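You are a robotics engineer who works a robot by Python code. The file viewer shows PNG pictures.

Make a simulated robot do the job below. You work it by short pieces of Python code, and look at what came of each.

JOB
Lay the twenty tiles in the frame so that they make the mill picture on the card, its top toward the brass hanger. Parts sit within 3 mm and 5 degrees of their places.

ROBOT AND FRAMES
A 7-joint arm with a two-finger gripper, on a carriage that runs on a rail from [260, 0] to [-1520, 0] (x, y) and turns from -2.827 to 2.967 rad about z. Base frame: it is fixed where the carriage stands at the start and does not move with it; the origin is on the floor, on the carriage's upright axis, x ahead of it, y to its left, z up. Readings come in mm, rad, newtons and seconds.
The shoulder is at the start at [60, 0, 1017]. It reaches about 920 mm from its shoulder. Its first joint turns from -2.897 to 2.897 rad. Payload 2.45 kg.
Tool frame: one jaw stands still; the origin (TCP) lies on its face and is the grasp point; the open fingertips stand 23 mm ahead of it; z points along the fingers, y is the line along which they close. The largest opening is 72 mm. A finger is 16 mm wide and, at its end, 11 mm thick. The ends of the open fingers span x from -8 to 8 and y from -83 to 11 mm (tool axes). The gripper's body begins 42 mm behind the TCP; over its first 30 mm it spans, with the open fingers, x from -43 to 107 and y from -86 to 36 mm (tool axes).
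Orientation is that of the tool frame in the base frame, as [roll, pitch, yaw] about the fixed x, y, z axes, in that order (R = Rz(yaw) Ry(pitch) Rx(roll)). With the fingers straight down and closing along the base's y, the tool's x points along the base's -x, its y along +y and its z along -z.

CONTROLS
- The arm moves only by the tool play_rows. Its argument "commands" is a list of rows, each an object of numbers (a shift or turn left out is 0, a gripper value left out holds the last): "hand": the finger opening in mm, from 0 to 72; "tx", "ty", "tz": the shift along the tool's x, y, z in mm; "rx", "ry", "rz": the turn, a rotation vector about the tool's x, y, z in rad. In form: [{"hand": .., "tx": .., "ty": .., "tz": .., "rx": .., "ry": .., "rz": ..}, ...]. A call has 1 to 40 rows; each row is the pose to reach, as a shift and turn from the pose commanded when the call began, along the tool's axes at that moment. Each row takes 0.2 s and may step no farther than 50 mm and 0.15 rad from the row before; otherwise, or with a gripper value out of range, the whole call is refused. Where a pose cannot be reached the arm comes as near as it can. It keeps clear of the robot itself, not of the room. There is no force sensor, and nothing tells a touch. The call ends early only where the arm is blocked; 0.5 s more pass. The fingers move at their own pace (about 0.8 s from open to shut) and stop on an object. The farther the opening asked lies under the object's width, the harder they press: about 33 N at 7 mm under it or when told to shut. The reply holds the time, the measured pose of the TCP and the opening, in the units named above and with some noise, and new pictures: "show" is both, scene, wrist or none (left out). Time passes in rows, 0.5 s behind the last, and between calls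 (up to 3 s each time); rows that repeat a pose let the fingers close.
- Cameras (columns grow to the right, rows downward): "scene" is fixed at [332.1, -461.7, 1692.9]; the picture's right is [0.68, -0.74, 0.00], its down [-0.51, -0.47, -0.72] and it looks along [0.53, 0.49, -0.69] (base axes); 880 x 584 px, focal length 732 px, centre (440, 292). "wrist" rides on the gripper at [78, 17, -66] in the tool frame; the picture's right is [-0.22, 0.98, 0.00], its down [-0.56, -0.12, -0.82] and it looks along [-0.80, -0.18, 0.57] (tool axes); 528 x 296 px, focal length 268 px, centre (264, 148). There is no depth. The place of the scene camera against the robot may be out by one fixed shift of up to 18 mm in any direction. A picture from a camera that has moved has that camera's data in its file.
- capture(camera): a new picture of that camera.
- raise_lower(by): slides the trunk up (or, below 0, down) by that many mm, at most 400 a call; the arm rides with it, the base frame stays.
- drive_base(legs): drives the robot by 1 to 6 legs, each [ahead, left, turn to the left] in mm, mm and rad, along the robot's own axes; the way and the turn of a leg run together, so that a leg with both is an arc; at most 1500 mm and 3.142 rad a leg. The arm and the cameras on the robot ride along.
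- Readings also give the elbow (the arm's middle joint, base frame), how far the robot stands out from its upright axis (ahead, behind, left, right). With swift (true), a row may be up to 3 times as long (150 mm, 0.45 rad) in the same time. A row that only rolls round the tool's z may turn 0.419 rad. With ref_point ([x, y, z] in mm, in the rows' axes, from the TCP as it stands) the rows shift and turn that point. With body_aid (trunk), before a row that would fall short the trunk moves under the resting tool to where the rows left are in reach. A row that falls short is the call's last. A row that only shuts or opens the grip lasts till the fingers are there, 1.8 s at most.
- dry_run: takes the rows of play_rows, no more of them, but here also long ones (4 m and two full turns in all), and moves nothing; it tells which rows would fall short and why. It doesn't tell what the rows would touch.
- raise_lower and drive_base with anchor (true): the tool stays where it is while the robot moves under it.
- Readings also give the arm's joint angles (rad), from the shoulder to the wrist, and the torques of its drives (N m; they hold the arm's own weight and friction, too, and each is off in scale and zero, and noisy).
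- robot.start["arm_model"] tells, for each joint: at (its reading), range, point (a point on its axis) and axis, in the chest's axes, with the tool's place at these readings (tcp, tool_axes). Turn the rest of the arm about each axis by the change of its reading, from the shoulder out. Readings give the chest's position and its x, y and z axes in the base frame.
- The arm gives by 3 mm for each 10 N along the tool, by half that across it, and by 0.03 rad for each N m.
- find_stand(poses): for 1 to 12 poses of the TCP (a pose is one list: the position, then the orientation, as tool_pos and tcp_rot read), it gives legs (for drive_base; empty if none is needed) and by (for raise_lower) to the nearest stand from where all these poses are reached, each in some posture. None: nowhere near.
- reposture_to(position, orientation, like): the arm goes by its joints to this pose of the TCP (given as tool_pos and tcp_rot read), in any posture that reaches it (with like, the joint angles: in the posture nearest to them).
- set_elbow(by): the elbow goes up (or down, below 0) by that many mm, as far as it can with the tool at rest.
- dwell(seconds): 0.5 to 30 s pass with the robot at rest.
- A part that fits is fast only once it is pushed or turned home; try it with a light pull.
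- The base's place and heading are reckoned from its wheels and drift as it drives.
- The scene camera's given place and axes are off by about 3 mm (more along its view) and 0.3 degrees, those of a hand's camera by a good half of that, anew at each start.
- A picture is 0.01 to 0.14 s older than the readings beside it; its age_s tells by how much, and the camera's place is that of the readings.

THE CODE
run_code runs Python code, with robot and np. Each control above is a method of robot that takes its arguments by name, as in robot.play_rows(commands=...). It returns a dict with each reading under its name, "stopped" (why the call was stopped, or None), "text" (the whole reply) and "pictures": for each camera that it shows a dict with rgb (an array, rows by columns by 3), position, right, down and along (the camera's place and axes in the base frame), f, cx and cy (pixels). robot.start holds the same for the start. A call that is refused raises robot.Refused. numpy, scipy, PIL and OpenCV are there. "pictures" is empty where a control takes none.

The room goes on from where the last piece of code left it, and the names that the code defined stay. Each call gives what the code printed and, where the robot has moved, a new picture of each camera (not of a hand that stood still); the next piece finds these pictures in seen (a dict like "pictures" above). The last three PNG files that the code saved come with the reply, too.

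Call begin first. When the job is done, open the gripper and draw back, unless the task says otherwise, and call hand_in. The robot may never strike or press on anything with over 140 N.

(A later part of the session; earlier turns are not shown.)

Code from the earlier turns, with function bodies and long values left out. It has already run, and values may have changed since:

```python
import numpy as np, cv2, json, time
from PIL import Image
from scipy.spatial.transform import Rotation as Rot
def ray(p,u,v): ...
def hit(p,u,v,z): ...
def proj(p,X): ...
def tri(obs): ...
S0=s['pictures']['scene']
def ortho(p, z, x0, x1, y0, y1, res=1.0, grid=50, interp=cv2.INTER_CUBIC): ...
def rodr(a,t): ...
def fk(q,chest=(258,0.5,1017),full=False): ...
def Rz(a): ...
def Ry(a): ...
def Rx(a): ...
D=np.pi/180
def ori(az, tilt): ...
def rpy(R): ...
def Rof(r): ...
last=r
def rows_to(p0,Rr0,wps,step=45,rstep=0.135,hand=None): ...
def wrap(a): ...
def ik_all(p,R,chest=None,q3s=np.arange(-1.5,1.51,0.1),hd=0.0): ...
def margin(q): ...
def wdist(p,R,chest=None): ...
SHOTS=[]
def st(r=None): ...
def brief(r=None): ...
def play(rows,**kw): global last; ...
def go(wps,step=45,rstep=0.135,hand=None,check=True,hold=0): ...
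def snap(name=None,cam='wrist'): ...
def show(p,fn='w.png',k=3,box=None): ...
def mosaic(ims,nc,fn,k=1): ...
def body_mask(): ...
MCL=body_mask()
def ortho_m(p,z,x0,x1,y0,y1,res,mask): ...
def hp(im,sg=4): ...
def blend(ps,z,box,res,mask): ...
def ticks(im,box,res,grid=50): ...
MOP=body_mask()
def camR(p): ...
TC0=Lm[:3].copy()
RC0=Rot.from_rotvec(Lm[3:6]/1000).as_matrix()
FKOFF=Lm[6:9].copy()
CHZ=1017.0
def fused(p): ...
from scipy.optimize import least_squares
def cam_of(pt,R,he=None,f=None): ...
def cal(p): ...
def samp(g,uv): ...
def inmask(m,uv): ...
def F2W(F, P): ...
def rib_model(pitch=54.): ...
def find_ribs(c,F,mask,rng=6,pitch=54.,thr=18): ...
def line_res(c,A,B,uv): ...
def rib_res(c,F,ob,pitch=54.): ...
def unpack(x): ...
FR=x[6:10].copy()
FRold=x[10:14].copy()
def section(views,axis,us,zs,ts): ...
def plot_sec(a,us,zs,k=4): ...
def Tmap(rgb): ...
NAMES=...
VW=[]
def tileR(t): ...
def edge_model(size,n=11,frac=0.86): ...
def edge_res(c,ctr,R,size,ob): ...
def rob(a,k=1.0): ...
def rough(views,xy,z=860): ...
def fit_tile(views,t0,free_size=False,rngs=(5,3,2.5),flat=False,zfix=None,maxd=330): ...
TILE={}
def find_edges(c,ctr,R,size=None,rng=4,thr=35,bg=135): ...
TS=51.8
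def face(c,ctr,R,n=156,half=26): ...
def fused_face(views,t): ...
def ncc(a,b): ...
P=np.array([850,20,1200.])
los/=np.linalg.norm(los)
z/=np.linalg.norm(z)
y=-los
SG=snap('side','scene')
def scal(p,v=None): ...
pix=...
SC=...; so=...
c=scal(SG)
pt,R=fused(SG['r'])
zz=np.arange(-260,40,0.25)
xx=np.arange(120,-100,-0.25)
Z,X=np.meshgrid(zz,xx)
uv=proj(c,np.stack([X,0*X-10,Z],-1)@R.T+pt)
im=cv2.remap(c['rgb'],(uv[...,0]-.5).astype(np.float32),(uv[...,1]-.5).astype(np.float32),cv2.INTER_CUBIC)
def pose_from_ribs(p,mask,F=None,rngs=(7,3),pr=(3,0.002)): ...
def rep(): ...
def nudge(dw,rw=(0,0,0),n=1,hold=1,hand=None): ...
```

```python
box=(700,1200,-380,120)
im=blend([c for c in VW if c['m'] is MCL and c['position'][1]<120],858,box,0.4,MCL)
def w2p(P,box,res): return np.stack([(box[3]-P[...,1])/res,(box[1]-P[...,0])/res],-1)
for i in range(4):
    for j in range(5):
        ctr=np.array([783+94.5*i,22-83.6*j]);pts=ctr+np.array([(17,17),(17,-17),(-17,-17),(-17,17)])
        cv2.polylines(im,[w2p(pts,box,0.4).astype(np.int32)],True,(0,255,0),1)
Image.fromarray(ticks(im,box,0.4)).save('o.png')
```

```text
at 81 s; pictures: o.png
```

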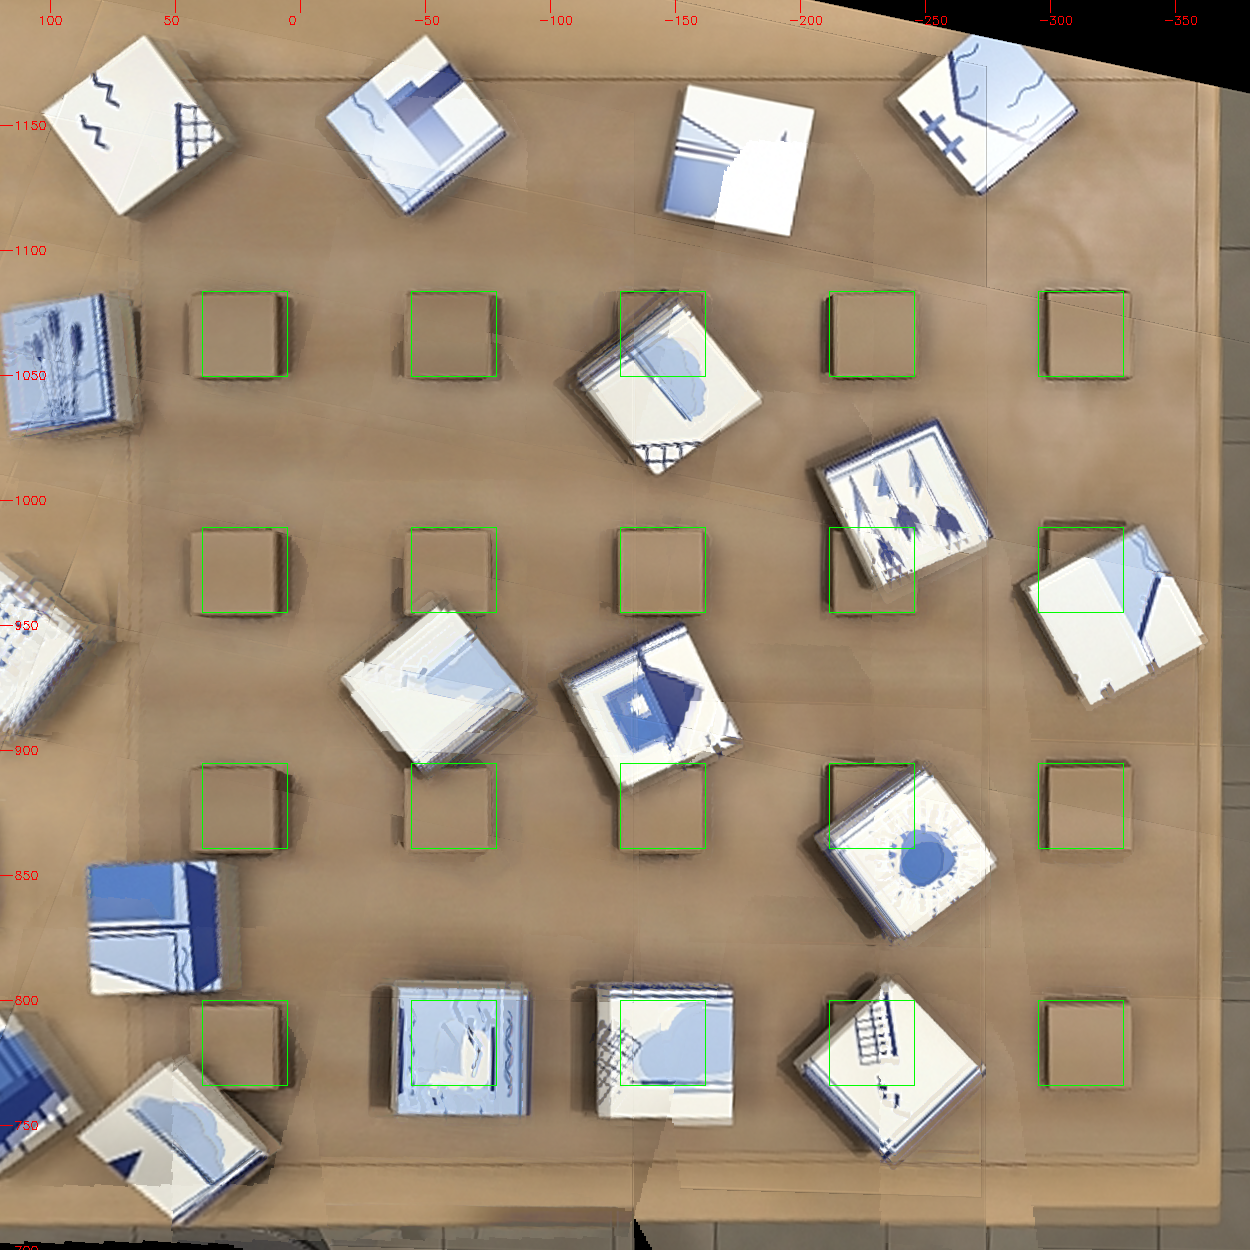

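```python
ZT=840.3;TH=8.0
STUD={(i,j):np.array([781.5+95*i,25.3-85.2*j,858.0]) for i in range(4) for j in range(5)}
POSE={k:(t[:3].copy(),tileR(t)) for k,t in TILE.items()}
PLACED={}
def pocket(k,F=None):
    F=FR if F is None else F
    return F2W(F,[(k[0]-1.5)*55,(k[1]-2)*55,4.0]),Rz(F[3]+np.pi)
def height(P,skip=()):
    x,y=P[:,0],P[:,1];h=np.where((x>705)&(y>-378),ZT,0.)
    h=np.where((x>727)&(x<1178)&(y>-367)&(y<72),850,h)
    for s_ in STUD.values(): h=np.where((abs(x-s_[0])<18.5)&(abs(y-s_[1])<18.5),858,h)
    L=(P-FR[:3])@Rz(FR[3])
    h=np.where((abs(L[:,0])<133)&(abs(L[:,1])<160.5),FR[2]+2.7,h);h=np.where((abs(L[:,0])<108.6)&(abs(L[:,1])<136),FR[2],h)
    for k,(c,R) in POSE.items():
        if k in skip: continue
        n=R[:,2];zt=c[2]-((x-c[0])*n[0]+(y-c[1])*n[1])/n[2];L=(np.stack([x,y,zt],1)-c)@R
        h=np.where((abs(L[:,0])<27.5)&(abs(L[:,1])<27.5),np.maximum(h,zt),h)
    return h
def boxpts(x0,x1,y0,y1,z0,z1,d=3):
    f=lambda a,b:np.linspace(a,b,int(abs(b-a)/d)+2)
    G=np.stack(np.meshgrid(f(x0,x1),f(y0,y1),f(z0,z1)),-1).reshape(-1,3)
    return G[(G[:,0]==x0)|(G[:,2]==z1)]
BODY=np.vstack([boxpts(-22,22,-86,36,-76,-42),boxpts(-43,-22,-86,36,-85,-47),boxpts(-55,0,-55,55,-230,-110,8),boxpts(60,107,0,35,-95,-55,8)])
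def clear(pt,R,w,skip=()):
    Fi=np.vstack([boxpts(-8,8,0,12,-42,23,2),boxpts(-8,8,-w-12,-w,-42,23,2)])
    out=[]
    for G in (Fi,BODY):
        P=G@R.T+pt;out.append(round(float((P[:,2]-height(P,skip)).min()),1))
    return out
CORN=np.array([-8,0,23.])
def grasp_pose(ctr,Rt,k,th=48,e=8,g=5,s_=0.0):
    R=Rt@ori(90*k,th);h=Rt@Rz(k*np.pi/2)[:,0]
    return ctr-e*h+(TS/2+s_)*R[:,1]-g*Rt[:,2]-R@CORN,R
def azof(R): return (np.degrees(np.arctan2(R[1,1],R[0,1]))+90+180)%360-180
def finger_mask(w,mg=2):
    m=body_mask();ct=cam_of(np.zeros(3),np.eye(3))
    for (z0,z1,t) in [(-3,23.3,11.5),(-42,-3,14.5)]:
        for y0,y1 in [(-0.3,t),(-w-t,-w+0.3)]:
            P=np.array([(a,b,c) for a in(-8.2,8.2) for b in(y0,y1) for c in(z0,z1)])
            cv2.fillConvexPoly(m,cv2.convexHull(np.round(proj(ct,P)-0.5).astype(np.int32)),0)
    return cv2.erode(m,np.ones((2*mg+1,2*mg+1),np.uint8)) if mg else m
def prep(p,tool=False):
    c=cal(p)
    if tool: c=dict(cam_of(np.zeros(3),np.eye(3)),rgb=p['rgb'])
    c['m']=finger_mask(p['r']['width'],1);c['T']=Tmap(p['rgb']);return c
EA,ED,EN=edge_model(1,21,0.9)
def fit_pose(c,ctr,R,rngs=(8,4,2.5),sp=(5,5,5),sr=(0.03,0.03,0.1),bg=135,thr=35):
    # priors in the tile's own axes
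    d=np.zeros(6);mk=lambda d:(ctr+R@d[:3],R@Rot.from_rotvec(d[3:]).as_matrix())
    for rng in rngs:
        ob=find_edges(c,*mk(d),TS,rng,thr,bg)
        if len(ob)<10: return None
        so=least_squares(lambda d:np.r_[rob(edge_res(c,*mk(d),TS,ob)/0.35,0.7)*0.6,d[:3]/sp,d[3:]/sr],d,x_scale=[1,1,1,.02,.02,.02]);d=so.x
    rr=edge_res(c,*mk(d),TS,ob)
    return dict(c=mk(d)[0],R=mk(d)[1],d=d,n=np.bincount(ob[abs(rr)<0.8,0].astype(int)//21,minlength=4),e=float(np.median(abs(rr))*1.48),ob=ob)
SQ=np.array([(1,1,0),(1,-1,0),(-1,-1,0),(-1,1,0)])*0.5
def draw(c,quads,k=3,obs=None):
    im=cv2.resize(c['rgb'],None,fx=k,fy=k,interpolation=cv2.INTER_CUBIC)
    for ctr,R,sz,col in quads: cv2.polylines(im,[np.round((proj(c,(SQ*sz)@R.T+ctr)*k-0.5)*16).astype(np.int32)],True,col,1,cv2.LINE_AA,4)
    if obs is not None:
        for _,u,v in obs: cv2.circle(im,(int(u*k),int(v*k)),2,(0,255,0),-1)
    return im
def travel(pt,R,hand=None,zsafe=None,hold=1,step=45):
    p0,R0_=st();zs_=max(p0[2],pt[2],930) if zsafe is None else zsafe
    wps=[]
    if p0[2]<zs_-3: wps.append((np.r_[p0[:2],zs_],R0_))
    a0,a1=azof(R0_),azof(R)
    if abs(a1-a0)>100:
        wps.append((np.r_[(p0[:2]+pt[:2])/2,zs_],ori((a0+a1)/2,48)))
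    wps.append((np.r_[pt[:2],zs_],R))
    if pt[2]<zs_-3: wps.append((pt,R))
    return go(wps,hand=hand,hold=hold,step=step)
k=(0,2);pt,R=grasp_pose(*POSE[k],0,s_=4);print(pt,azof(R),clear(pt,R,64),wdist(pt,R))
travel(pt+[0,0,30],R,hand=64);brief()
p=snap('hover');c=prep(p);f=fit_pose(c,*POSE[k]);print(f['c'],f['d'][:3],f['d'][3:]/D,f['n'],f['e'])
im=draw(c,[(f['c'],f['R'],TS,(255,0,0))],obs=f['ob']);cn,_=cv2.findContours(c['m'],cv2.RETR_LIST,cv2.CHAIN_APPROX_NONE);cv2.polylines(im,[a*3+1 for a in cn],True,(255,255,0),1);Image.fromarray(im).save('w.png')
```

```text
[ 761.57 -174.92  881.09] -0.23603566477288496 [9.4, 48.8] 356.9748353181171
t 84.4 p [ 762.5 -175.7  909.9] az -0.1 tilt 47.6 roll -0.91 w 63.3 q [ 1.04  0.67  0.65  2.35 -0.04 -0.56  2.84] chestz 1016.7  
[ 781.03 -144.67  867.55] [-0.29  0.16  2.38] [-1.8  -1.05  0.03] [21 21 17  3] 0.12361182162684414
at 84 s; pictures: scene, wrist, w.png
```

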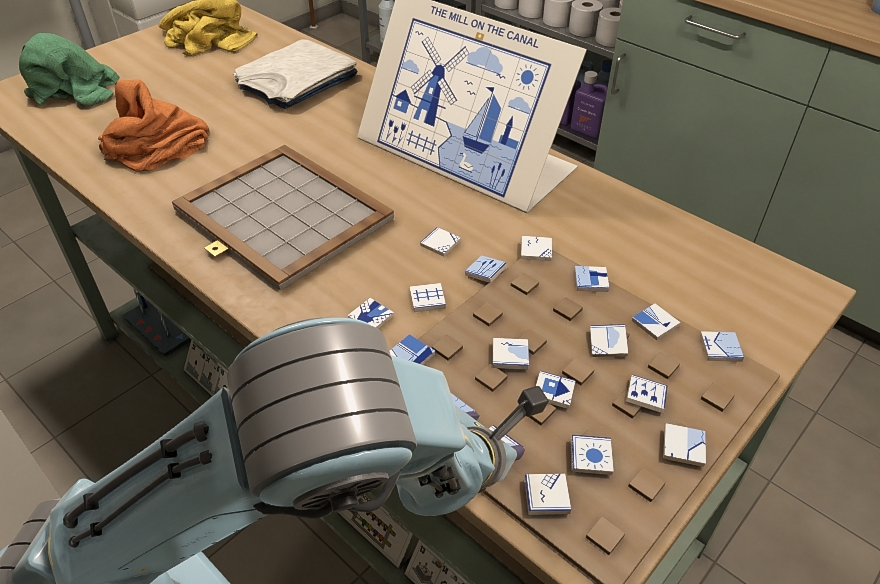

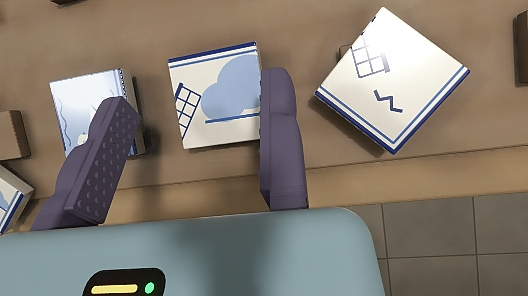

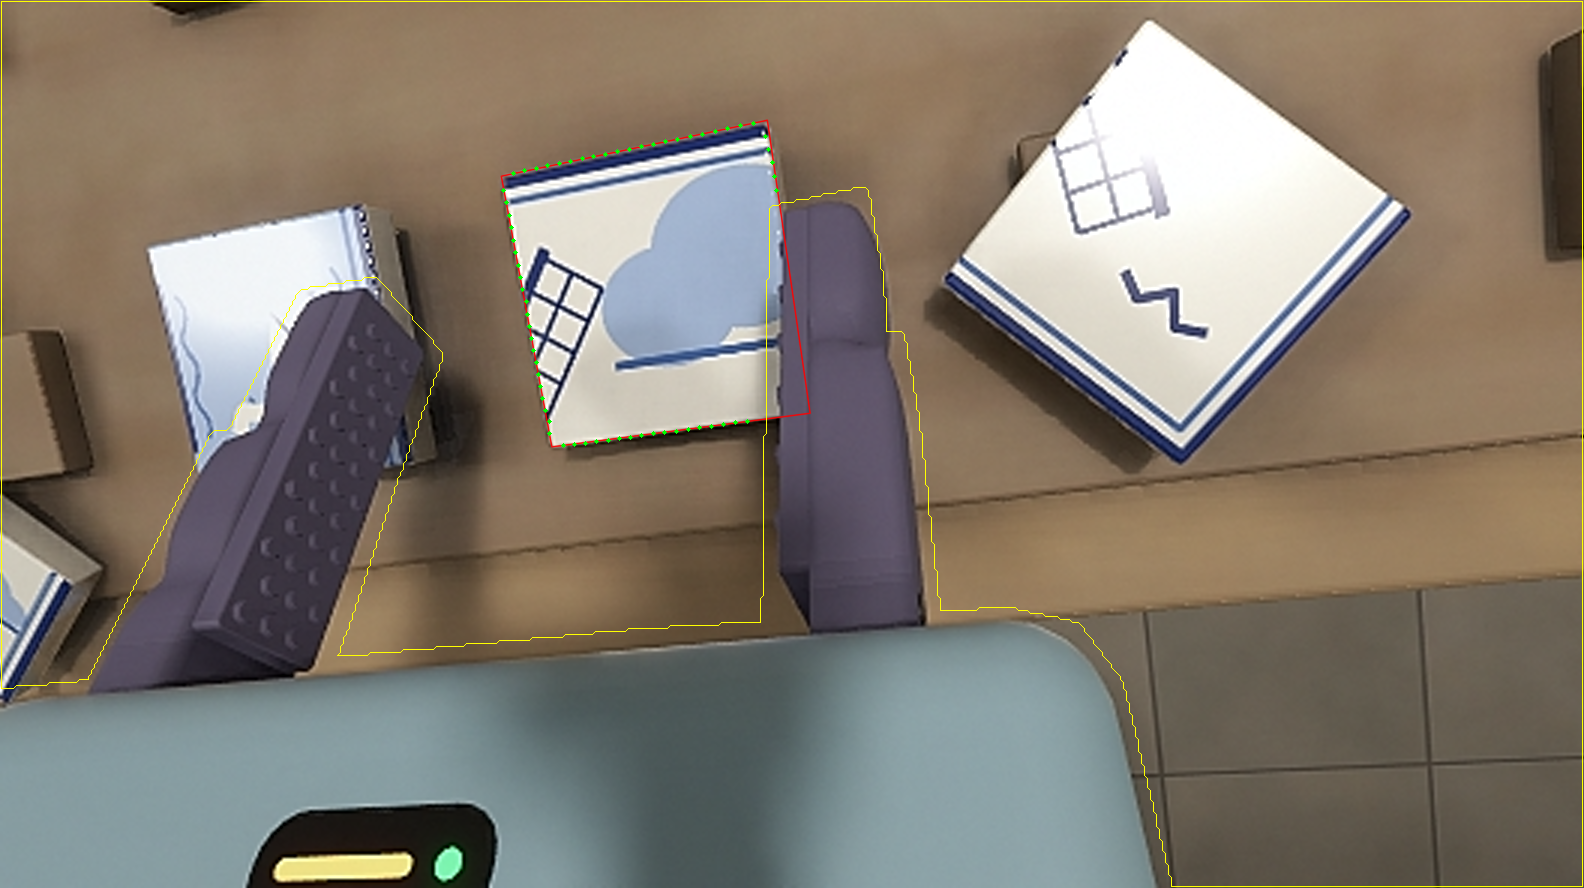

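```python
def Ymap(rgb): return rgb.astype(np.float32)@np.array([0.299,0.587,0.114],np.float32)
def find_edges(c,ctr,R,size=None,rng=4,thr=35,bg=135):
    size=TS if size is None else size
    if 'Y' not in c: c['Y']=Ymap(c['rgb'])
    W=lambda P:P@R.T+ctr
    if ((ctr-c['position'])@c['along'])<30: return np.zeros((0,3))
    a=proj(c,W(EA*size));t=proj(c,W(EA*size+ED))-a;t/=np.linalg.norm(t,axis=1)[:,None]
    n=np.stack([-t[:,1],t[:,0]],1);n*=np.sign(((proj(c,W(EA*size+EN))-a)*n).sum(1))[:,None]
    ss=np.arange(-rng-2.5,rng+4.51,0.25)
    uv=a[:,None,None]+n[:,None,None]*ss[None,:,None,None]+t[:,None,None]*np.array([-1.5,-.5,.5,1.5])[None,None,:,None]
    ok=inmask(c['m'],uv).all((1,2));pr=samp(c['T'],uv).mean(2);py=samp(c['Y'],uv).mean(2);out=[]
    for i in np.where(ok)[0]:
        y=pr[i];g=np.zeros_like(y);g[3:-3]=y[:-6]-y[6:]
        best=None
        for k in range(10,len(y)-18):
            if g[k]>=thr and g[k]>=g[k-1] and g[k]>=g[k+1]:
                ins=y[k-6:k-1].max();o=y[k+4:k+18].max()
                if ins>105 and o<bg and o<ins-35 and (best is None or ins-o>best[0]): best=(ins-o,k)
        if best is None: continue
        k=best[1];Y=py[i];gy=np.zeros_like(Y);gy[3:-3]=Y[:-6]-Y[6:]
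        k2=k-3+int(np.argmax(abs(gy[k-3:k+4])))
        if abs(gy[k2])>40: y=Y*np.sign(gy[k2]);k=k2
        d=np.clip(y[k-4:k+4]-y[k-3:k+5],0,None)**2;sm=(ss[k-4:k+4]+0.125)
        out.append((i,*(a[i]+n[i]*(d@sm)/d.sum())))
    return np.array(out).reshape(-1,3)
VW.append(c)
FLAT=[(1,2),(2,4),(1,3),(3,2),(0,1),(2,2),(3,1),(0,3),(0,4),(1,1),(2,3),(3,3),(0,2),(0,0),(2,1)]
for k in NAMES:
    t,n,e=fit_tile(VW,TILE[k],True,rngs=(3,2),flat=k in FLAT);TILE[k]=t
    print(k,n,'%.2f'%e,t[:3],'yaw %.1f tilt %.1f %.1f size %.2f'%(t[3]/D,t[4]/D,t[5]/D,t[6]))
for k in [(0,2),(0,0)]:
    f=fit_pose(c,TILE[k][:3],tileR(TILE[k]));print(f['c'],f['d'][:3],f['d'][3:]/D,f['n'],f['e'])
```

```text
(1, 2) 4 0.07 [1149.86   67.27  857.92] yaw 126.8 tilt -0.0 0.0 size 51.62
(2, 4) 4 0.18 [1150.12  -46.39  857.63] yaw -50.4 tilt -0.0 0.0 size 51.35
(1, 3) 2 0.18 [1135.99 -175.46  858.32] yaw -101.0 tilt 0.0 -0.0 size 51.45
(3, 2) 2 0.12 [1158.08 -274.61  858.17] yaw 40.9 tilt -0.0 -0.0 size 51.11
(0, 1) 4 0.32 [1059.15  209.45  847.06] yaw 97.7 tilt -0.0 -0.0 size 51.32
(3, 4) 4 0.19 [1054.37  101.73  852.35] yaw 7.2 tilt -10.2 0.7 size 50.98
(1, 0) 6 0.12 [1044.58 -147.14  863.96] yaw -51.5 tilt 0.6 -12.3 size 51.83
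(3, 0) 6 0.12 [ 998.59 -241.21  863.15] yaw -156.9 tilt 0.0 12.3 size 50.32
(2, 2) 3 0.08 [ 956.29 -323.3   865.84] yaw 118.7 tilt -0.0 -0.0 size 51.80
(3, 1) 7 0.10 [941.19 129.5  847.47] yaw 52.2 tilt 0.0 -0.0 size 51.67
(0, 3) 7 0.18 [925.14 -54.36 865.77] yaw -140.5 tilt 0.1 -0.1 size 51.53
(2, 0) 10 0.21 [ 916.18 -140.76  862.81] yaw -64.8 tilt -0.1 8.4 size 50.91
(0, 4) 6 0.31 [ 860.12 -241.4   865.93] yaw 127.4 tilt 0.0 -0.1 size 51.74
(1, 1) 10 0.21 [849.98 167.41 848.18] yaw -177.2 tilt -0.0 -0.0 size 51.59
(2, 3) 7 0.28 [829.16  58.55 857.89] yaw 92.1 tilt 0.0 0.0 size 51.51
(3, 3) 4 0.25 [781.98 -62.38 865.88] yaw 89.3 tilt -0.1 -0.0 size 51.43
(0, 2) 5 0.21 [ 781.01 -144.47  865.95] yaw -0.0 tilt 0.0 -0.0 size 51.73
(0, 0) 4 0.45 [ 774.86 -232.91  866.62] yaw 133.9 tilt 0.1 -0.1 size 51.24
(2, 1) 5 0.07 [759.11 136.52 848.51] yaw -54.3 tilt 0.0 0.0 size 51.66
(1, 4) 5 0.16 [742.6   49.56 861.29] yaw -51.8 tilt 0.9 -15.4 size 51.57
[ 780.91 -144.22  866.18] [-0.1   0.25  0.24] [ 0.19 -0.28 -0.04] [21 19 17  5] 0.09774243546050633
[ 774.11 -233.48  866.16] [ 0.12  0.94 -0.46] [ 0.19 -0.39 -0.06] [ 8 20 21 20] 0.06964365326284037
at 84 s; pictures: none, as the robot has not moved
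```

```python
for k in FLAT:
    lv=min((848.3,857.9,865.9),key=lambda z:abs(z-TILE[k][2]));TILE[k][2]=lv;TILE[k][4:6]=0
POSE={k:(t[:3].copy(),tileR(t)) for k,t in TILE.items()}
ISFLAT={k:k in FLAT for k in TILE}
def rel(cur,tgt,step=12,hold=1,hand=None,rstep=0.1):
    rows=rows_to(cur[0],cur[1],[tgt],step,rstep,hand);return play(rows+[rows[-1]]*hold)
def look(k,rngs=(6,3,2)):
    p=snap('look');c=prep(p);ctr,R=POSE[k]
    f=fit_pose(c,ctr,R,rngs,sp=(5,5,0.7 if ISFLAT[k] else 3),sr=(0.002,0.002,0.1) if ISFLAT[k] else (0.02,0.02,0.1))
    assert f is not None and (f['n']>3).sum()>=3 and f['n'].sum()>25 and f['e']<0.4,f
    R2=f['R'];c2=f['c'].copy()
    if ISFLAT[k]: R2=Rz(np.arctan2(R2[1,0],R2[0,0]));POSE[k]=(np.r_[c2[:2],ctr[2]],R2)
    else: POSE[k]=(c2,R2)
    return c,f,(c2,R2)
def grip(w,n=3):
    return play([dict(hand=float(w))]*n)
def approach(k,kk,th=48,e=8,g=5,w=64,verbose=True):
    for dz,s_ in [(12,3),(0,2.5),(0,0.5)]:
        c,f,T=look(k);pt,R=grasp_pose(*T,kk,th,e,g,s_)
        cl=clear(pt,R,w,skip=(k,))
        if verbose: print('  look',f['c'],f['d'][:3],(f['d'][3:]/D).round(1),f['n'],'%.2f'%f['e'],'clear',cl)
        assert min(cl)>0.9,cl
        rel((c['pt'],c['R']),(pt+T[1][:,2]*dz,R),step=8 if dz==0 else 15)
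    for it in range(3):
        c,f,T=look(k,(3,2));pt,R=grasp_pose(*T,kk,th,e,g,0.5);d=pt-c['pt']
        if verbose: print('  err',d,(Rot.from_matrix(R@c['R'].T).as_rotvec()/D).round(2),f['n'])
        if abs(d[2])<0.5 and abs(d@R[:,1])<0.9 or it==2: break
        rel((c['pt'],c['R']),(pt,R))
    return c,T
def inhand(T0,rngs=(5,3,2)):
    p=snap('inhand');c=prep(p,True);f=fit_pose(c,*T0,rngs,sp=(4,4,3),sr=(0.05,0.08,0.05))
    return c,f
def hand_desc(T,kk):
    ctr,R=T;Rl=R@Rz(kk*np.pi/2)   # local x = gripper's lean direction
    L=(CORN-ctr)@Rl;L2=(CORN+[0,-TS,0]-ctr)@Rl
    return 'e %.2f side %.2f g %.2f/%.2f th %.2f yaw %.2f'%(-L[0],-L[1],-L[2],-L2[2],np.degrees(np.arctan2(Rl[0,2],-Rl[2,2])),np.degrees(Rl[1,0]))
k=(0,2)
c,T=approach(k,0);T0=(c['R'].T@(T[0]-c['pt']),c['R'].T@T[1]);print(hand_desc(T0,0))
c0=c
grip(45);brief()
c1,f=inhand(T0);print(hand_desc((f['c'],f['R']),0),f['n'],f['e'])
nudge((0,0,30),n=3);brief()
c2,f=inhand(T0);print(hand_desc((f['c'],f['R']),0),f['n'],f['e'])
mosaic([draw(c0,[(*T,TS,(255,0,0))],2),draw(c2,[(f['c'],f['R'],TS,(255,0,0))],2,f['ob'])],1,'m.png')
```

```text
look [ 780.93 -144.18  866.22] [-0.08  0.28  0.32] [ 0. -0. -0.] [21 20 17  5] 0.09 clear [11.2, 51.5]
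  look [ 780.78 -144.85  865.43] [-0.15 -0.67 -0.47] [-0. -0. -0.] [21 20 18  6] 0.08 clear [10.4, 50.7]
  look [ 781.1  -144.7   865.44] [ 0.32  0.15 -0.46] [-0.  -0.  -0.1] [21 21 19  8] 0.10 clear [10.4, 50.7]
  err [-0.22 -0.08  0.17] [ 0.26 -0.01  0.04] [21 19 18  6]
e 7.78 side 26.43 g 5.17/5.41 th 47.99 yaw -0.04
t 88.1 p [ 762.  -170.   881.9] az -0.2 tilt 48.0 roll 0.25 w 51.1 q [ 1.06  0.77  0.69  2.37  0.13 -0.67  2.67] chestz 1017.4  
e 7.84 side 25.85 g 5.44/5.62 th 48.37 yaw -0.11 [21  8 18  6] 0.08133804927630106
t 89.3 p [ 761.1 -170.6  913.7] az -0.1 tilt 48.0 roll 0.25 w 51.1 q [ 1.12  0.71  0.78  2.38  0.16 -0.58  2.62] chestz 1018.4  
e 7.93 side 25.81 g 5.30/5.73 th 48.50 yaw -0.21 [21  8 18  6] 0.06274095757325814
at 89 s; pictures: scene, wrist, m.png
```

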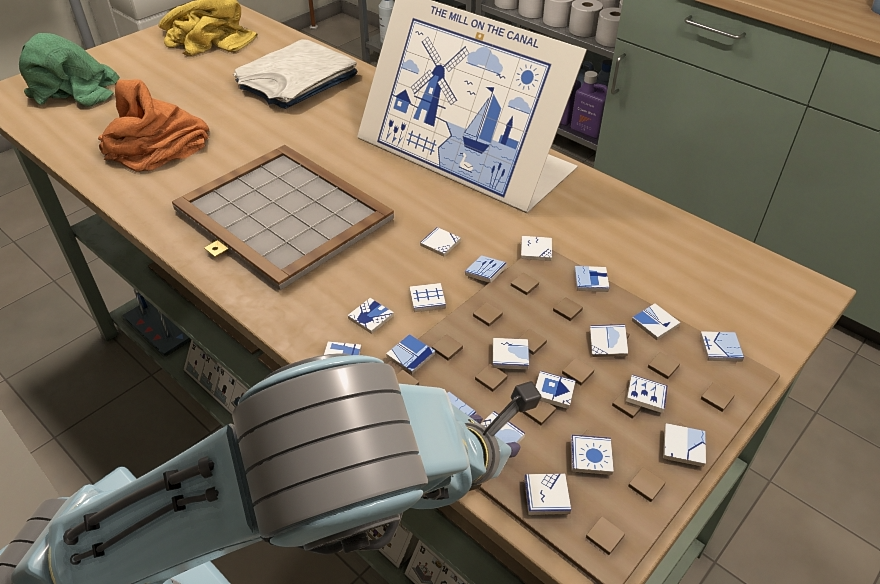

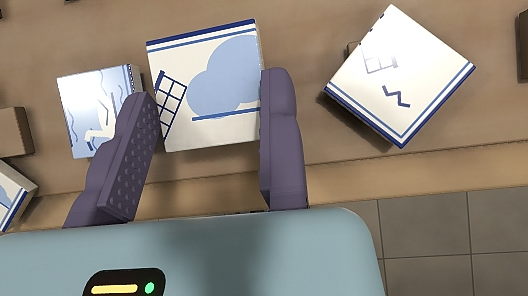

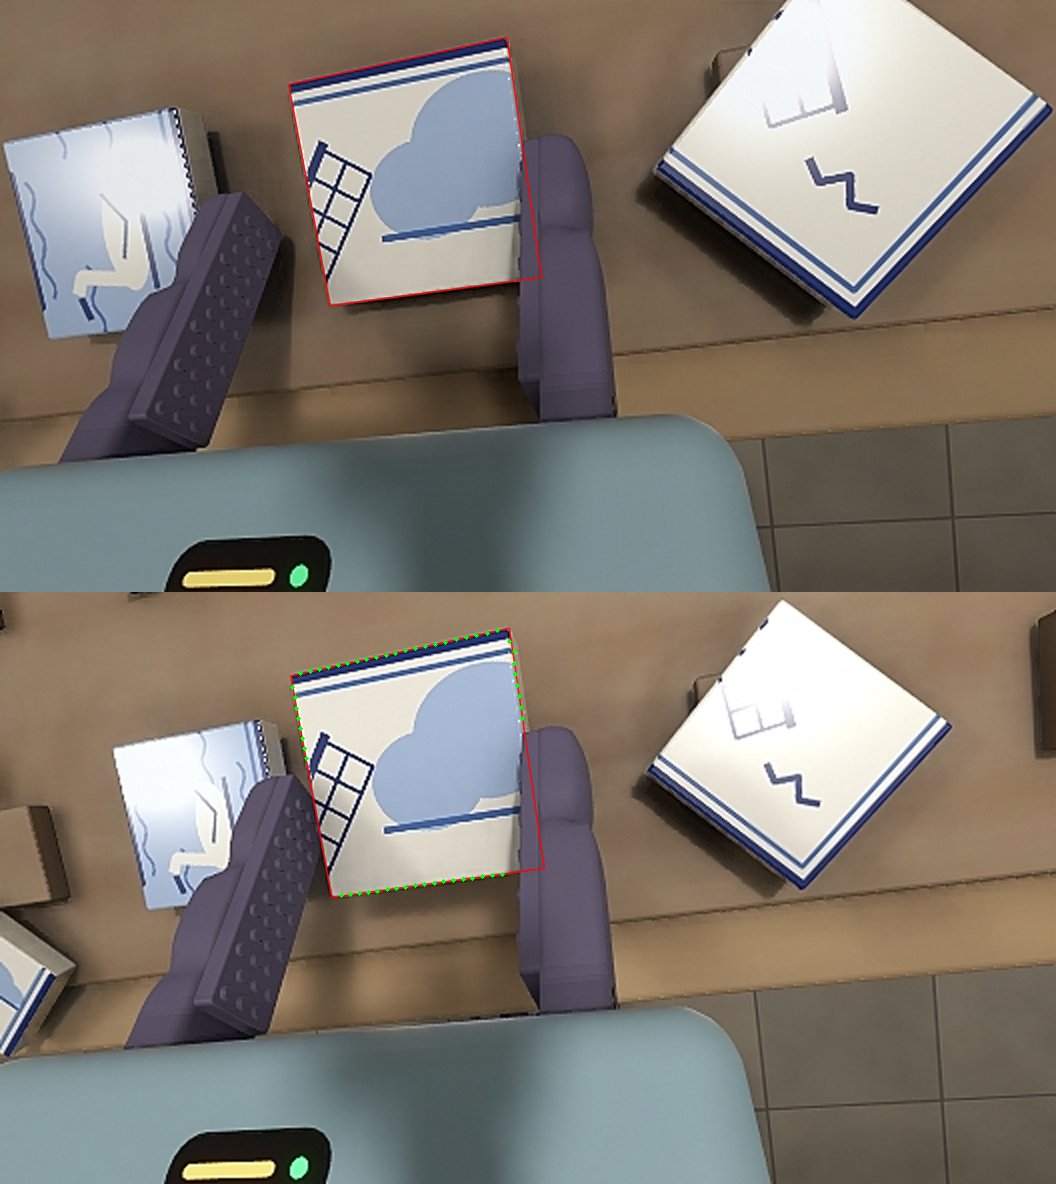

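```python
CHXY=np.array([258,0.5]);HD=0.0
def fused(p):
    r=p['r'] if 'r' in p else p
    cz=r['chest position'][2];cz=CHZ if abs(cz-CHZ)<2.2 else cz
    pt,R=st(r);pf,Rf=fk(r['joint angles'],chest=(0,0,0));pf=Rz(HD)@pf+np.r_[CHXY,cz]+FKOFF;Rf=Rz(HD)@Rf
    Rs=[R,Rf];ps=[pt,pf]
    if 'r' in p: Rs.append(camR(p)@RC0.T)
    Rm=Rot.from_matrix(np.array(Rs)).mean().as_matrix()
    if 'r' in p: ps.append(np.array(p['position'])-Rm@TC0)
    return np.mean(ps,0),Rm
HELD=dict(k=(0,2),kk=0,T=(f['c'],f['R']));del POSE[(0,2)]
def tool_for(ctr,Rt,T=None):
    T=HELD['T'] if T is None else T
    R=Rt@T[1].T;return ctr-R@T[0],R
def stage_pose(xyz,az):
    return np.array(xyz,float)+[0,0,TH-0.1],Rz((az-90*HELD['kk'])*D)
tg=stage_pose(STUD[(1,0)],90);pt,R=tool_for(*tg);print(clear(pt,R,60))
travel(pt+[0,0,20],R);brief()
for dz in (8,4):
    p=snap();rel(fused(p),(pt+[0,0,dz],R))
c1,f1=inhand(HELD['T']);print(hand_desc((f1['c'],f1['R']),0),f1['n'],f1['e']);pa=fused(SHOTS[-1]);print(pa[0]-pt)
grip(60);brief()
c2,f2=inhand((f1['c']+pa[1].T@[0,0,-4],f1['R']));print(hand_desc((f2['c'],f2['R']),0),f2['n'],f2['e']);pb=fused(SHOTS[-1])
print('shift',pa[1]@(f2['c']-f1['c']),pb[0]+pb[1]@f2['c'])
mosaic([draw(c1,[(f1['c'],f1['R'],TS,(255,0,0))],2),draw(c2,[(f2['c'],f2['R'],TS,(255,0,0))],2,f2['ob'])],1,'m.png')
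```

```text
[10.0, 14.8]
t 92.7 p [902.1   6.3 900.5] az 89.4 tilt 48.8 roll 0.51 w 51.1 q [ 0.82  1.33  1.25  1.46 -0.7   1.11  1.42] chestz 1015.9  
e 7.88 side 25.71 g 5.43/5.94 th 47.70 yaw -0.02 [18  1 18  8] 0.17873265892992976
[1.2  0.46 5.43]
t 94.8 p [903.4   5.6 886.9] az 89.6 tilt 47.9 roll 0.60 w 59.6 q [ 0.81  1.34  1.23  1.46 -0.71  1.11  1.41] chestz 1015.9  
e 7.61 side 26.73 g 1.62/2.52 th 48.30 yaw 0.38 [18 11 18  7] 0.1004143387257307
shift [-0.95 -0.03 -3.69] [876.92  25.69 867.71]
at 95 s; pictures: scene, wrist, m.png
```

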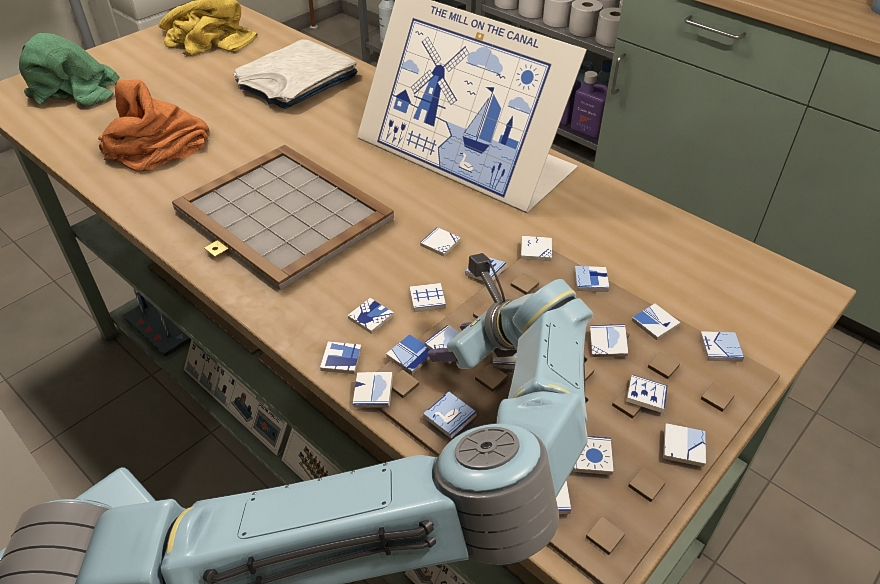

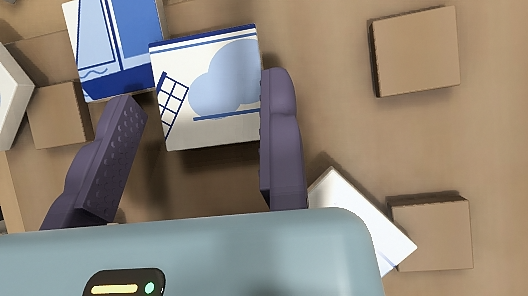

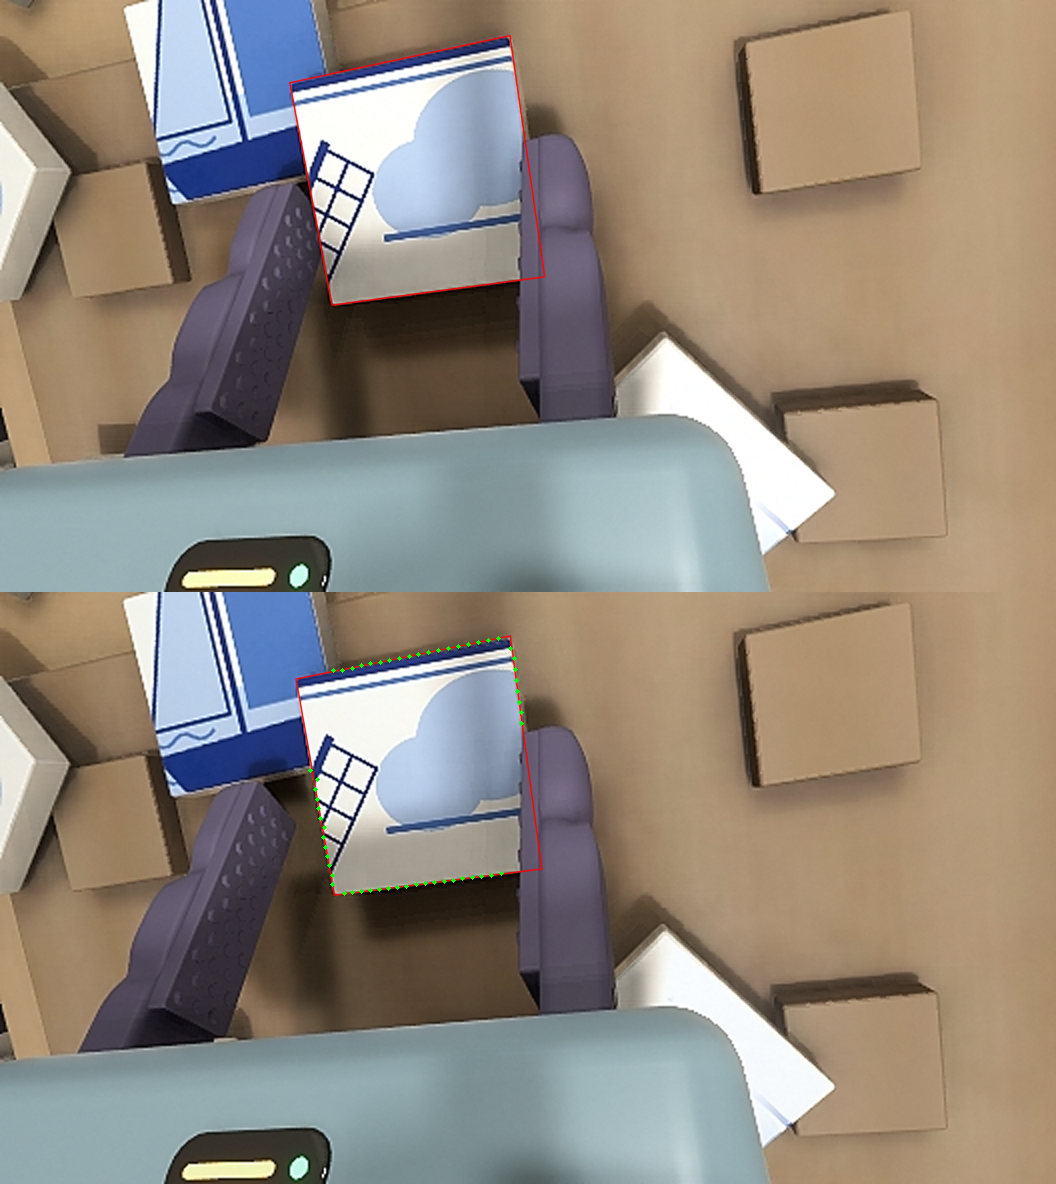

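```python
print(last['elbow'])
def brief(r=None):
    r=last if r is None else r
    p,R=st(r);x=R[:,0]
    print('t',r['clock'],'p',p,'az %.1f tilt %.1f roll %.2f'%(azof(R),np.degrees(np.arcsin(x[2])),np.degrees(np.arcsin(R[2,1]))),'w',r['width'],'q',np.array(r['joint angles']),'elb',round(r['elbow'][2]),'ch',r['chest position'][2],'STOP:' if r['stopped'] else '',r['stopped'] or '')
k=(0,2);Rw=pb[1]@f2['R'];POSE[k]=(np.r_[(pb[0]+pb[1]@f2['c'])[:2],865.9],Rz(np.arctan2(Rw[1,0],Rw[0,0])));HELD=None
nudge((0,0,50),n=3);brief()
pt,R=grasp_pose(*POSE[k],2,s_=4);print(azof(R),clear(pt,R,64,skip=(k,)))
p0,_=st()
go([((876,25,940),ori(0,48))],hand=64);brief()
go([(np.r_[pt[:2],940],R),(pt+[0,0,30],R)],hold=1);brief()
```

```text
[619.8, -264.2, 1097.6]
t 95.9 p [903.6   5.4 935. ] az 89.7 tilt 48.1 roll 0.52 w 59.6 q [ 0.82  1.27  1.27  1.45 -0.69  1.17  1.43] elb 1126 ch 1014.1  
-90.6091062000138 [3.0, 33.4]
t 98.8 p [873.9  26.  941. ] az 0.2 tilt 48.0 roll -0.18 w 63.8 q [ 0.3   0.61  0.46  2.13  0.67 -0.55  2.66] elb 1330 ch 1016.8  
t 102.0 p [850.2  44.3 911.3] az -90.5 tilt 48.1 roll -0.06 w 63.8 q [-0.3   0.84  0.03  1.62  2.68 -1.44  2.87] elb 1260 ch 1016.4
at 102 s; pictures: scene, wrist
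```

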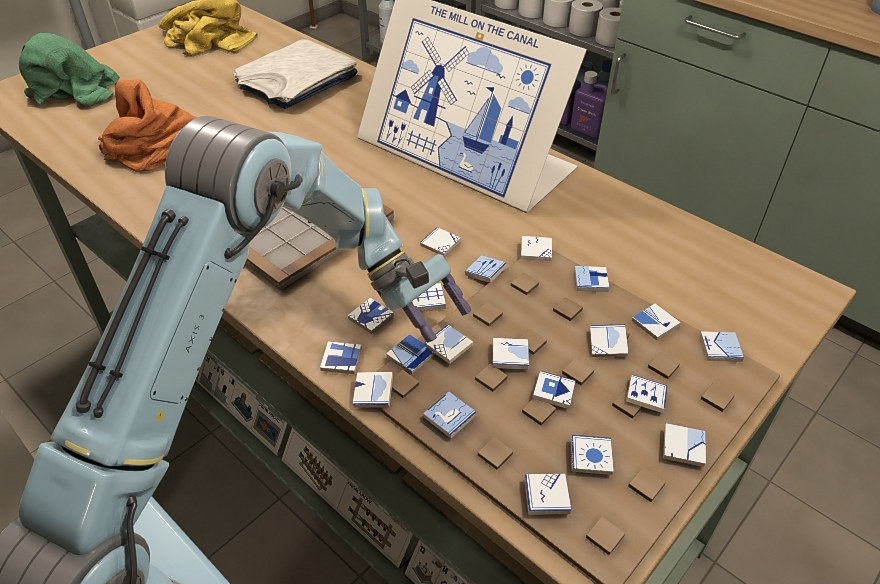

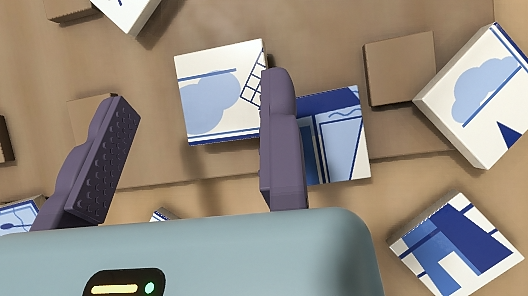

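```python
def fused(p):
    r=p['r'] if 'r' in p else p
    pt,R=st(r);pf,Rf=fk(r['joint angles'],chest=(0,0,0));pf=Rz(HD)@pf+np.r_[CHXY,r['chest position'][2]]+FKOFF;Rf=Rz(HD)@Rf
    Rs=[R,Rf];ps=[pt,pf]
    if 'r' in p: Rs.append(camR(p)@RC0.T)
    Rm=Rot.from_matrix(np.array(Rs)).mean().as_matrix()
    if 'r' in p: ps.append(np.array(p['position'])-Rm@TC0)
    return np.mean(ps,0),Rm
GW=47.5
def take(k,kk,c,T,lift=35):
    global HELD
    T0=(c['R'].T@(T[0]-c['pt']),c['R'].T@T[1])
    grip(GW);w=last['width']
    nudge((0,0,lift),n=3)
    c2,f=inhand(T0);print('  held',k,'w',w,last['width'],hand_desc((f['c'],f['R']),kk),f['n'],'%.2f'%f['e'])
    assert 50<last['width']<52.5 and np.linalg.norm(f['c']-T0[0])<5,'grasp?'
    HELD=dict(k=k,kk=kk,T=(f['c'],f['R']),c=c2,f=f);del POSE[k]
    return c2,f
k=(0,2);c,T=approach(k,2);c2,f=take(k,2,c,T)
def held_mask(mg=3):
    ct=cam_of(np.zeros(3),np.eye(3));m=finger_mask(last['width'],1)
    ctr,R=HELD['T'];P=np.vstack([(SQ*TS)@R.T+ctr,(SQ*TS+[0,0,-TH])@R.T+ctr]);k_=np.zeros_like(m)
    cv2.fillConvexPoly(k_,cv2.convexHull(np.round(proj(ct,P)-0.5).astype(np.int32)),255)
    m[cv2.dilate(k_,np.ones((2*mg+1,2*mg+1),np.uint8))>0]=0;return m
pt,R=tool_for(*pocket(k));print(pt,azof(R),wdist(pt,R))
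travel(pt+[0,0,20],R);brief()
p=snap();a=pose_from_ribs(p,held_mask());print(a[2:],a[0]-pt)
c=dict(cam_of(a[0],a[1]),rgb=p['rgb'])
Image.fromarray(draw(c,[(a[0]+a[1]@HELD['T'][0],a[1]@HELD['T'][1],TS,(255,0,0))]+[(pocket((i,j))[0]-[0,0,4],pocket(k)[1],55,(0,255,0)) for i in range(2) for j in range(1,4)])).save('w.png')
```

```text
look [877.25  24.99 866.27] [-0.69 -0.34  0.37] [0.  0.  0.4] [16  2 21 21] 0.19 clear [3.4, 33.8]
  look [875.94  25.14 866.18] [0.14 1.31 0.28] [ 0. -0. -0.] [15  1 21 21] 0.20 clear [3.3, 33.7]
  look [876.43  24.72 866.81] [-0.41 -0.49  0.91] [ 0. -0.  0.] [16  2 21 21] 0.38 clear [3.9, 34.3]
  err [ 0.71 -0.06  0.53] [ 0.14  0.05 -0.45] [16  2 21 21]
  err [-0.25 -0.07  0.39] [ 0.16  0.03 -0.11] [16  1 21 21]
  held (0, 2) w 50.9 50.9 e 8.18 side 25.98 g 4.43/3.13 th 48.10 yaw 0.14 [16  5 21  8] 0.10
[819.14 451.91 879.16] -0.402529252217505 579.7084023398501
t 110.3 p [818.9 449.5 902.2] az -0.4 tilt 47.9 roll -1.67 w 50.9 q [-0.63  0.93  0.42  1.54  1.74 -1.01  2.4 ] elb 1231 ch 1018.5  
(array([ 0.83,  0.37, -0.07, -0.  ,  0.  , -0.  ]), 44, 0.033370920345286416) [ 0.73 -1.07 22.46]
at 110 s; pictures: scene, wrist, w.png
```

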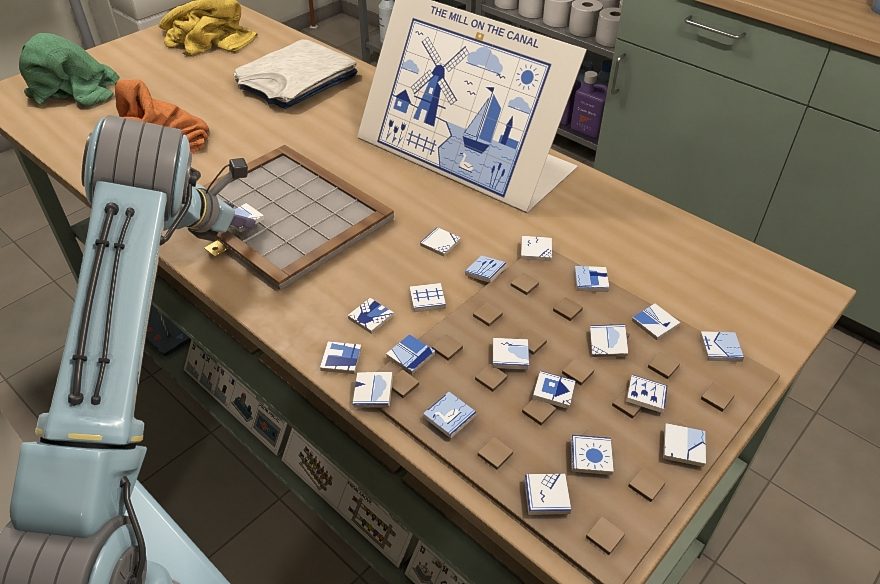

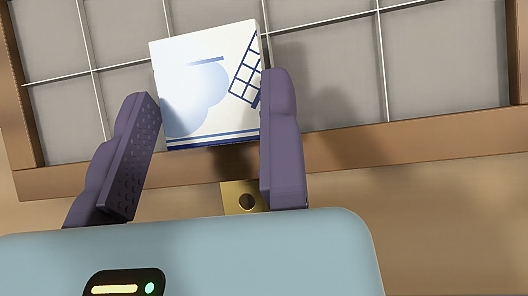

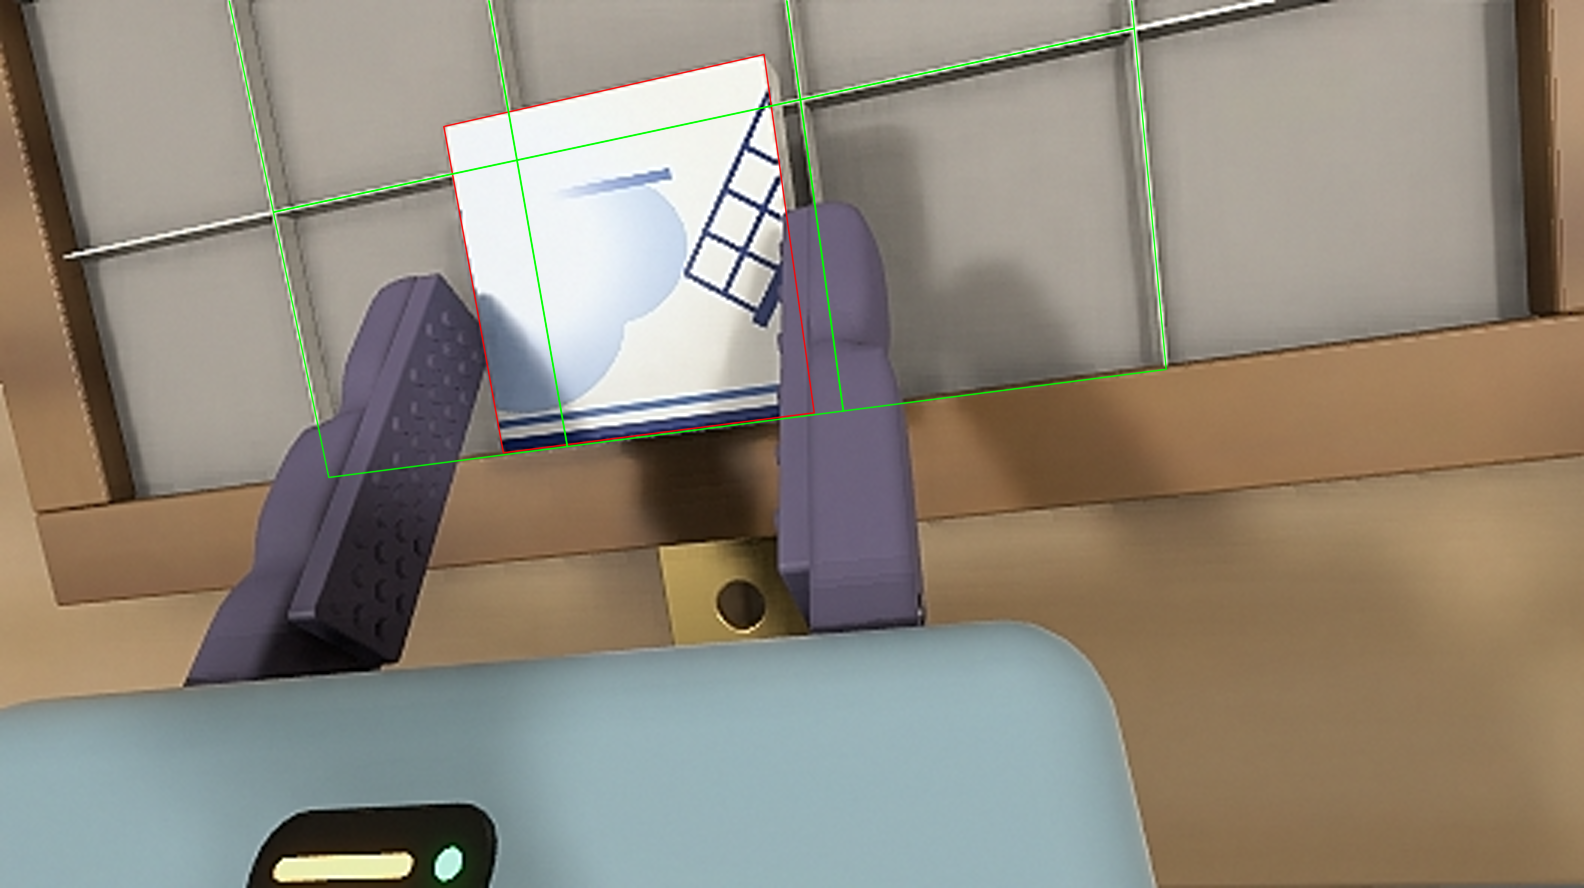

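```python
def square_up(T,kk):
    ctr,R=T;Rl=R@Rz(kk*np.pi/2);th=np.degrees(np.arctan2(Rl[0,2],-Rl[2,2]))
    return np.array([ctr[0],-25.85,ctr[2]]),ori(0,th).T@Rz(-kk*np.pi/2)
def inhand(T0,kk,rngs=(5,3,2),bg=135,p=None):
    p=snap('inhand') if p is None else p
    c=prep(p,True);T=square_up(T0,kk)
    sp=[4,4,3];sr=[0.08,0.08,0.005];sp[1-kk%2]=0.25;sr[kk%2]=0.004
    return c,fit_pose(c,*T,rngs,sp=np.array(sp),sr=np.array(sr),bg=bg)
c_,f=inhand(HELD['T'],2,p=p,bg=175);print(hand_desc((f['c'],f['R']),2),f['n'],f['e'])
f_=fit_pose(c_,*HELD['T'],(3,2),sp=(4,4,3),sr=(0.05,0.08,0.05),bg=175);print(hand_desc((f_['c'],f_['R']),2),f_['n'],f_['e'])
HELD['T']=(f['c'],f['R'])
def take(k,kk,c,T,lift=35):
    global HELD
    T0=(c['R'].T@(T[0]-c['pt']),c['R'].T@T[1])
    grip(GW);w=last['width']
    nudge((0,0,lift),n=3)
    c2,f=inhand(T0,kk);print('  held',k,'w',w,last['width'],hand_desc((f['c'],f['R']),kk),f['n'],'%.2f'%f['e'])
    assert 50<last['width']<52.5 and np.linalg.norm(f['c']-T0[0])<5,'grasp?'
    HELD=dict(k=k,kk=kk,T=(f['c'],f['R']),c=c2,f=f);del POSE[k]
    return c2,f
def release_pose(k,bias=0.3,cl=0.7,w=58):
    ctr,Rt=pocket(k);pt,R=tool_for(ctr,Rt);pt=pt+R[:,1]*bias
    c0=min(clear(pt,R,w)[0],clear(pt,R,51.5)[0]);up=max(0.5,cl-c0)
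    return pt+[0,0,up],R,up
def vis_pose(mask):
    p=snap('vis');a=pose_from_ribs(p,mask)
    assert a is not None and a[4]<0.3 and np.abs(a[2][:3]).max()<4,a
    return p,a
def lower_in(k,tol=0.4,bias=0.3):
    pt,R,up=release_pose(k,bias);print('  release height',round(up,2),'clear',clear(pt,R,58))
    m=held_mask();z_in=max(0,5.5-up)   # tile bottom 1.5 above ribs
    for dz,tl,nmax in [(max(z_in,2.5)+2,0.6,4),(0,tol,5)]:
        for it in range(nmax+1):
            p,a=vis_pose(m);d=pt+[0,0,dz]-a[0];w=Rot.from_matrix(R@a[1].T).as_rotvec()/D
            ok=np.abs(d[:2]).max()<tl and abs(d[2])<(0.45 if dz==0 else 1.5) and np.abs(w).max()<0.45
            if ok or it==nmax: break
            rel((a[0],a[1]),(pt+[0,0,dz],R),step=6)
        print('  dz %.1f it %d err'%(dz,it),d,w,'ribs',a[3],'vis-read',a[2][:3])
    return p,a,d,w
p,a,d,w=lower_in(k)
show(p)
```

```text
e 8.52 side 25.96 g 3.24/3.14 th 48.18 yaw -0.24 [ 9  6 21  8] 0.261683702709096
e 8.09 side 26.03 g 4.32/2.71 th 47.44 yaw 0.22 [ 6  6 21  8] 0.10817698563625765
  release height 0.5 clear [1.2, 39.8]
  dz 7.0 it 1 err [-0.31  0.01  0.48] [ 0.07 -0.04 -0.33] ribs 43 vis-read [ 0.05  0.31 -0.06]
  dz 0.0 it 2 err [ 0.18 -0.36  0.41] [ 0.02 -0.    0.21] ribs 37 vis-read [ 0.44  0.28 -0.4 ]
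at 113 s; pictures: scene, wrist, w.png
```

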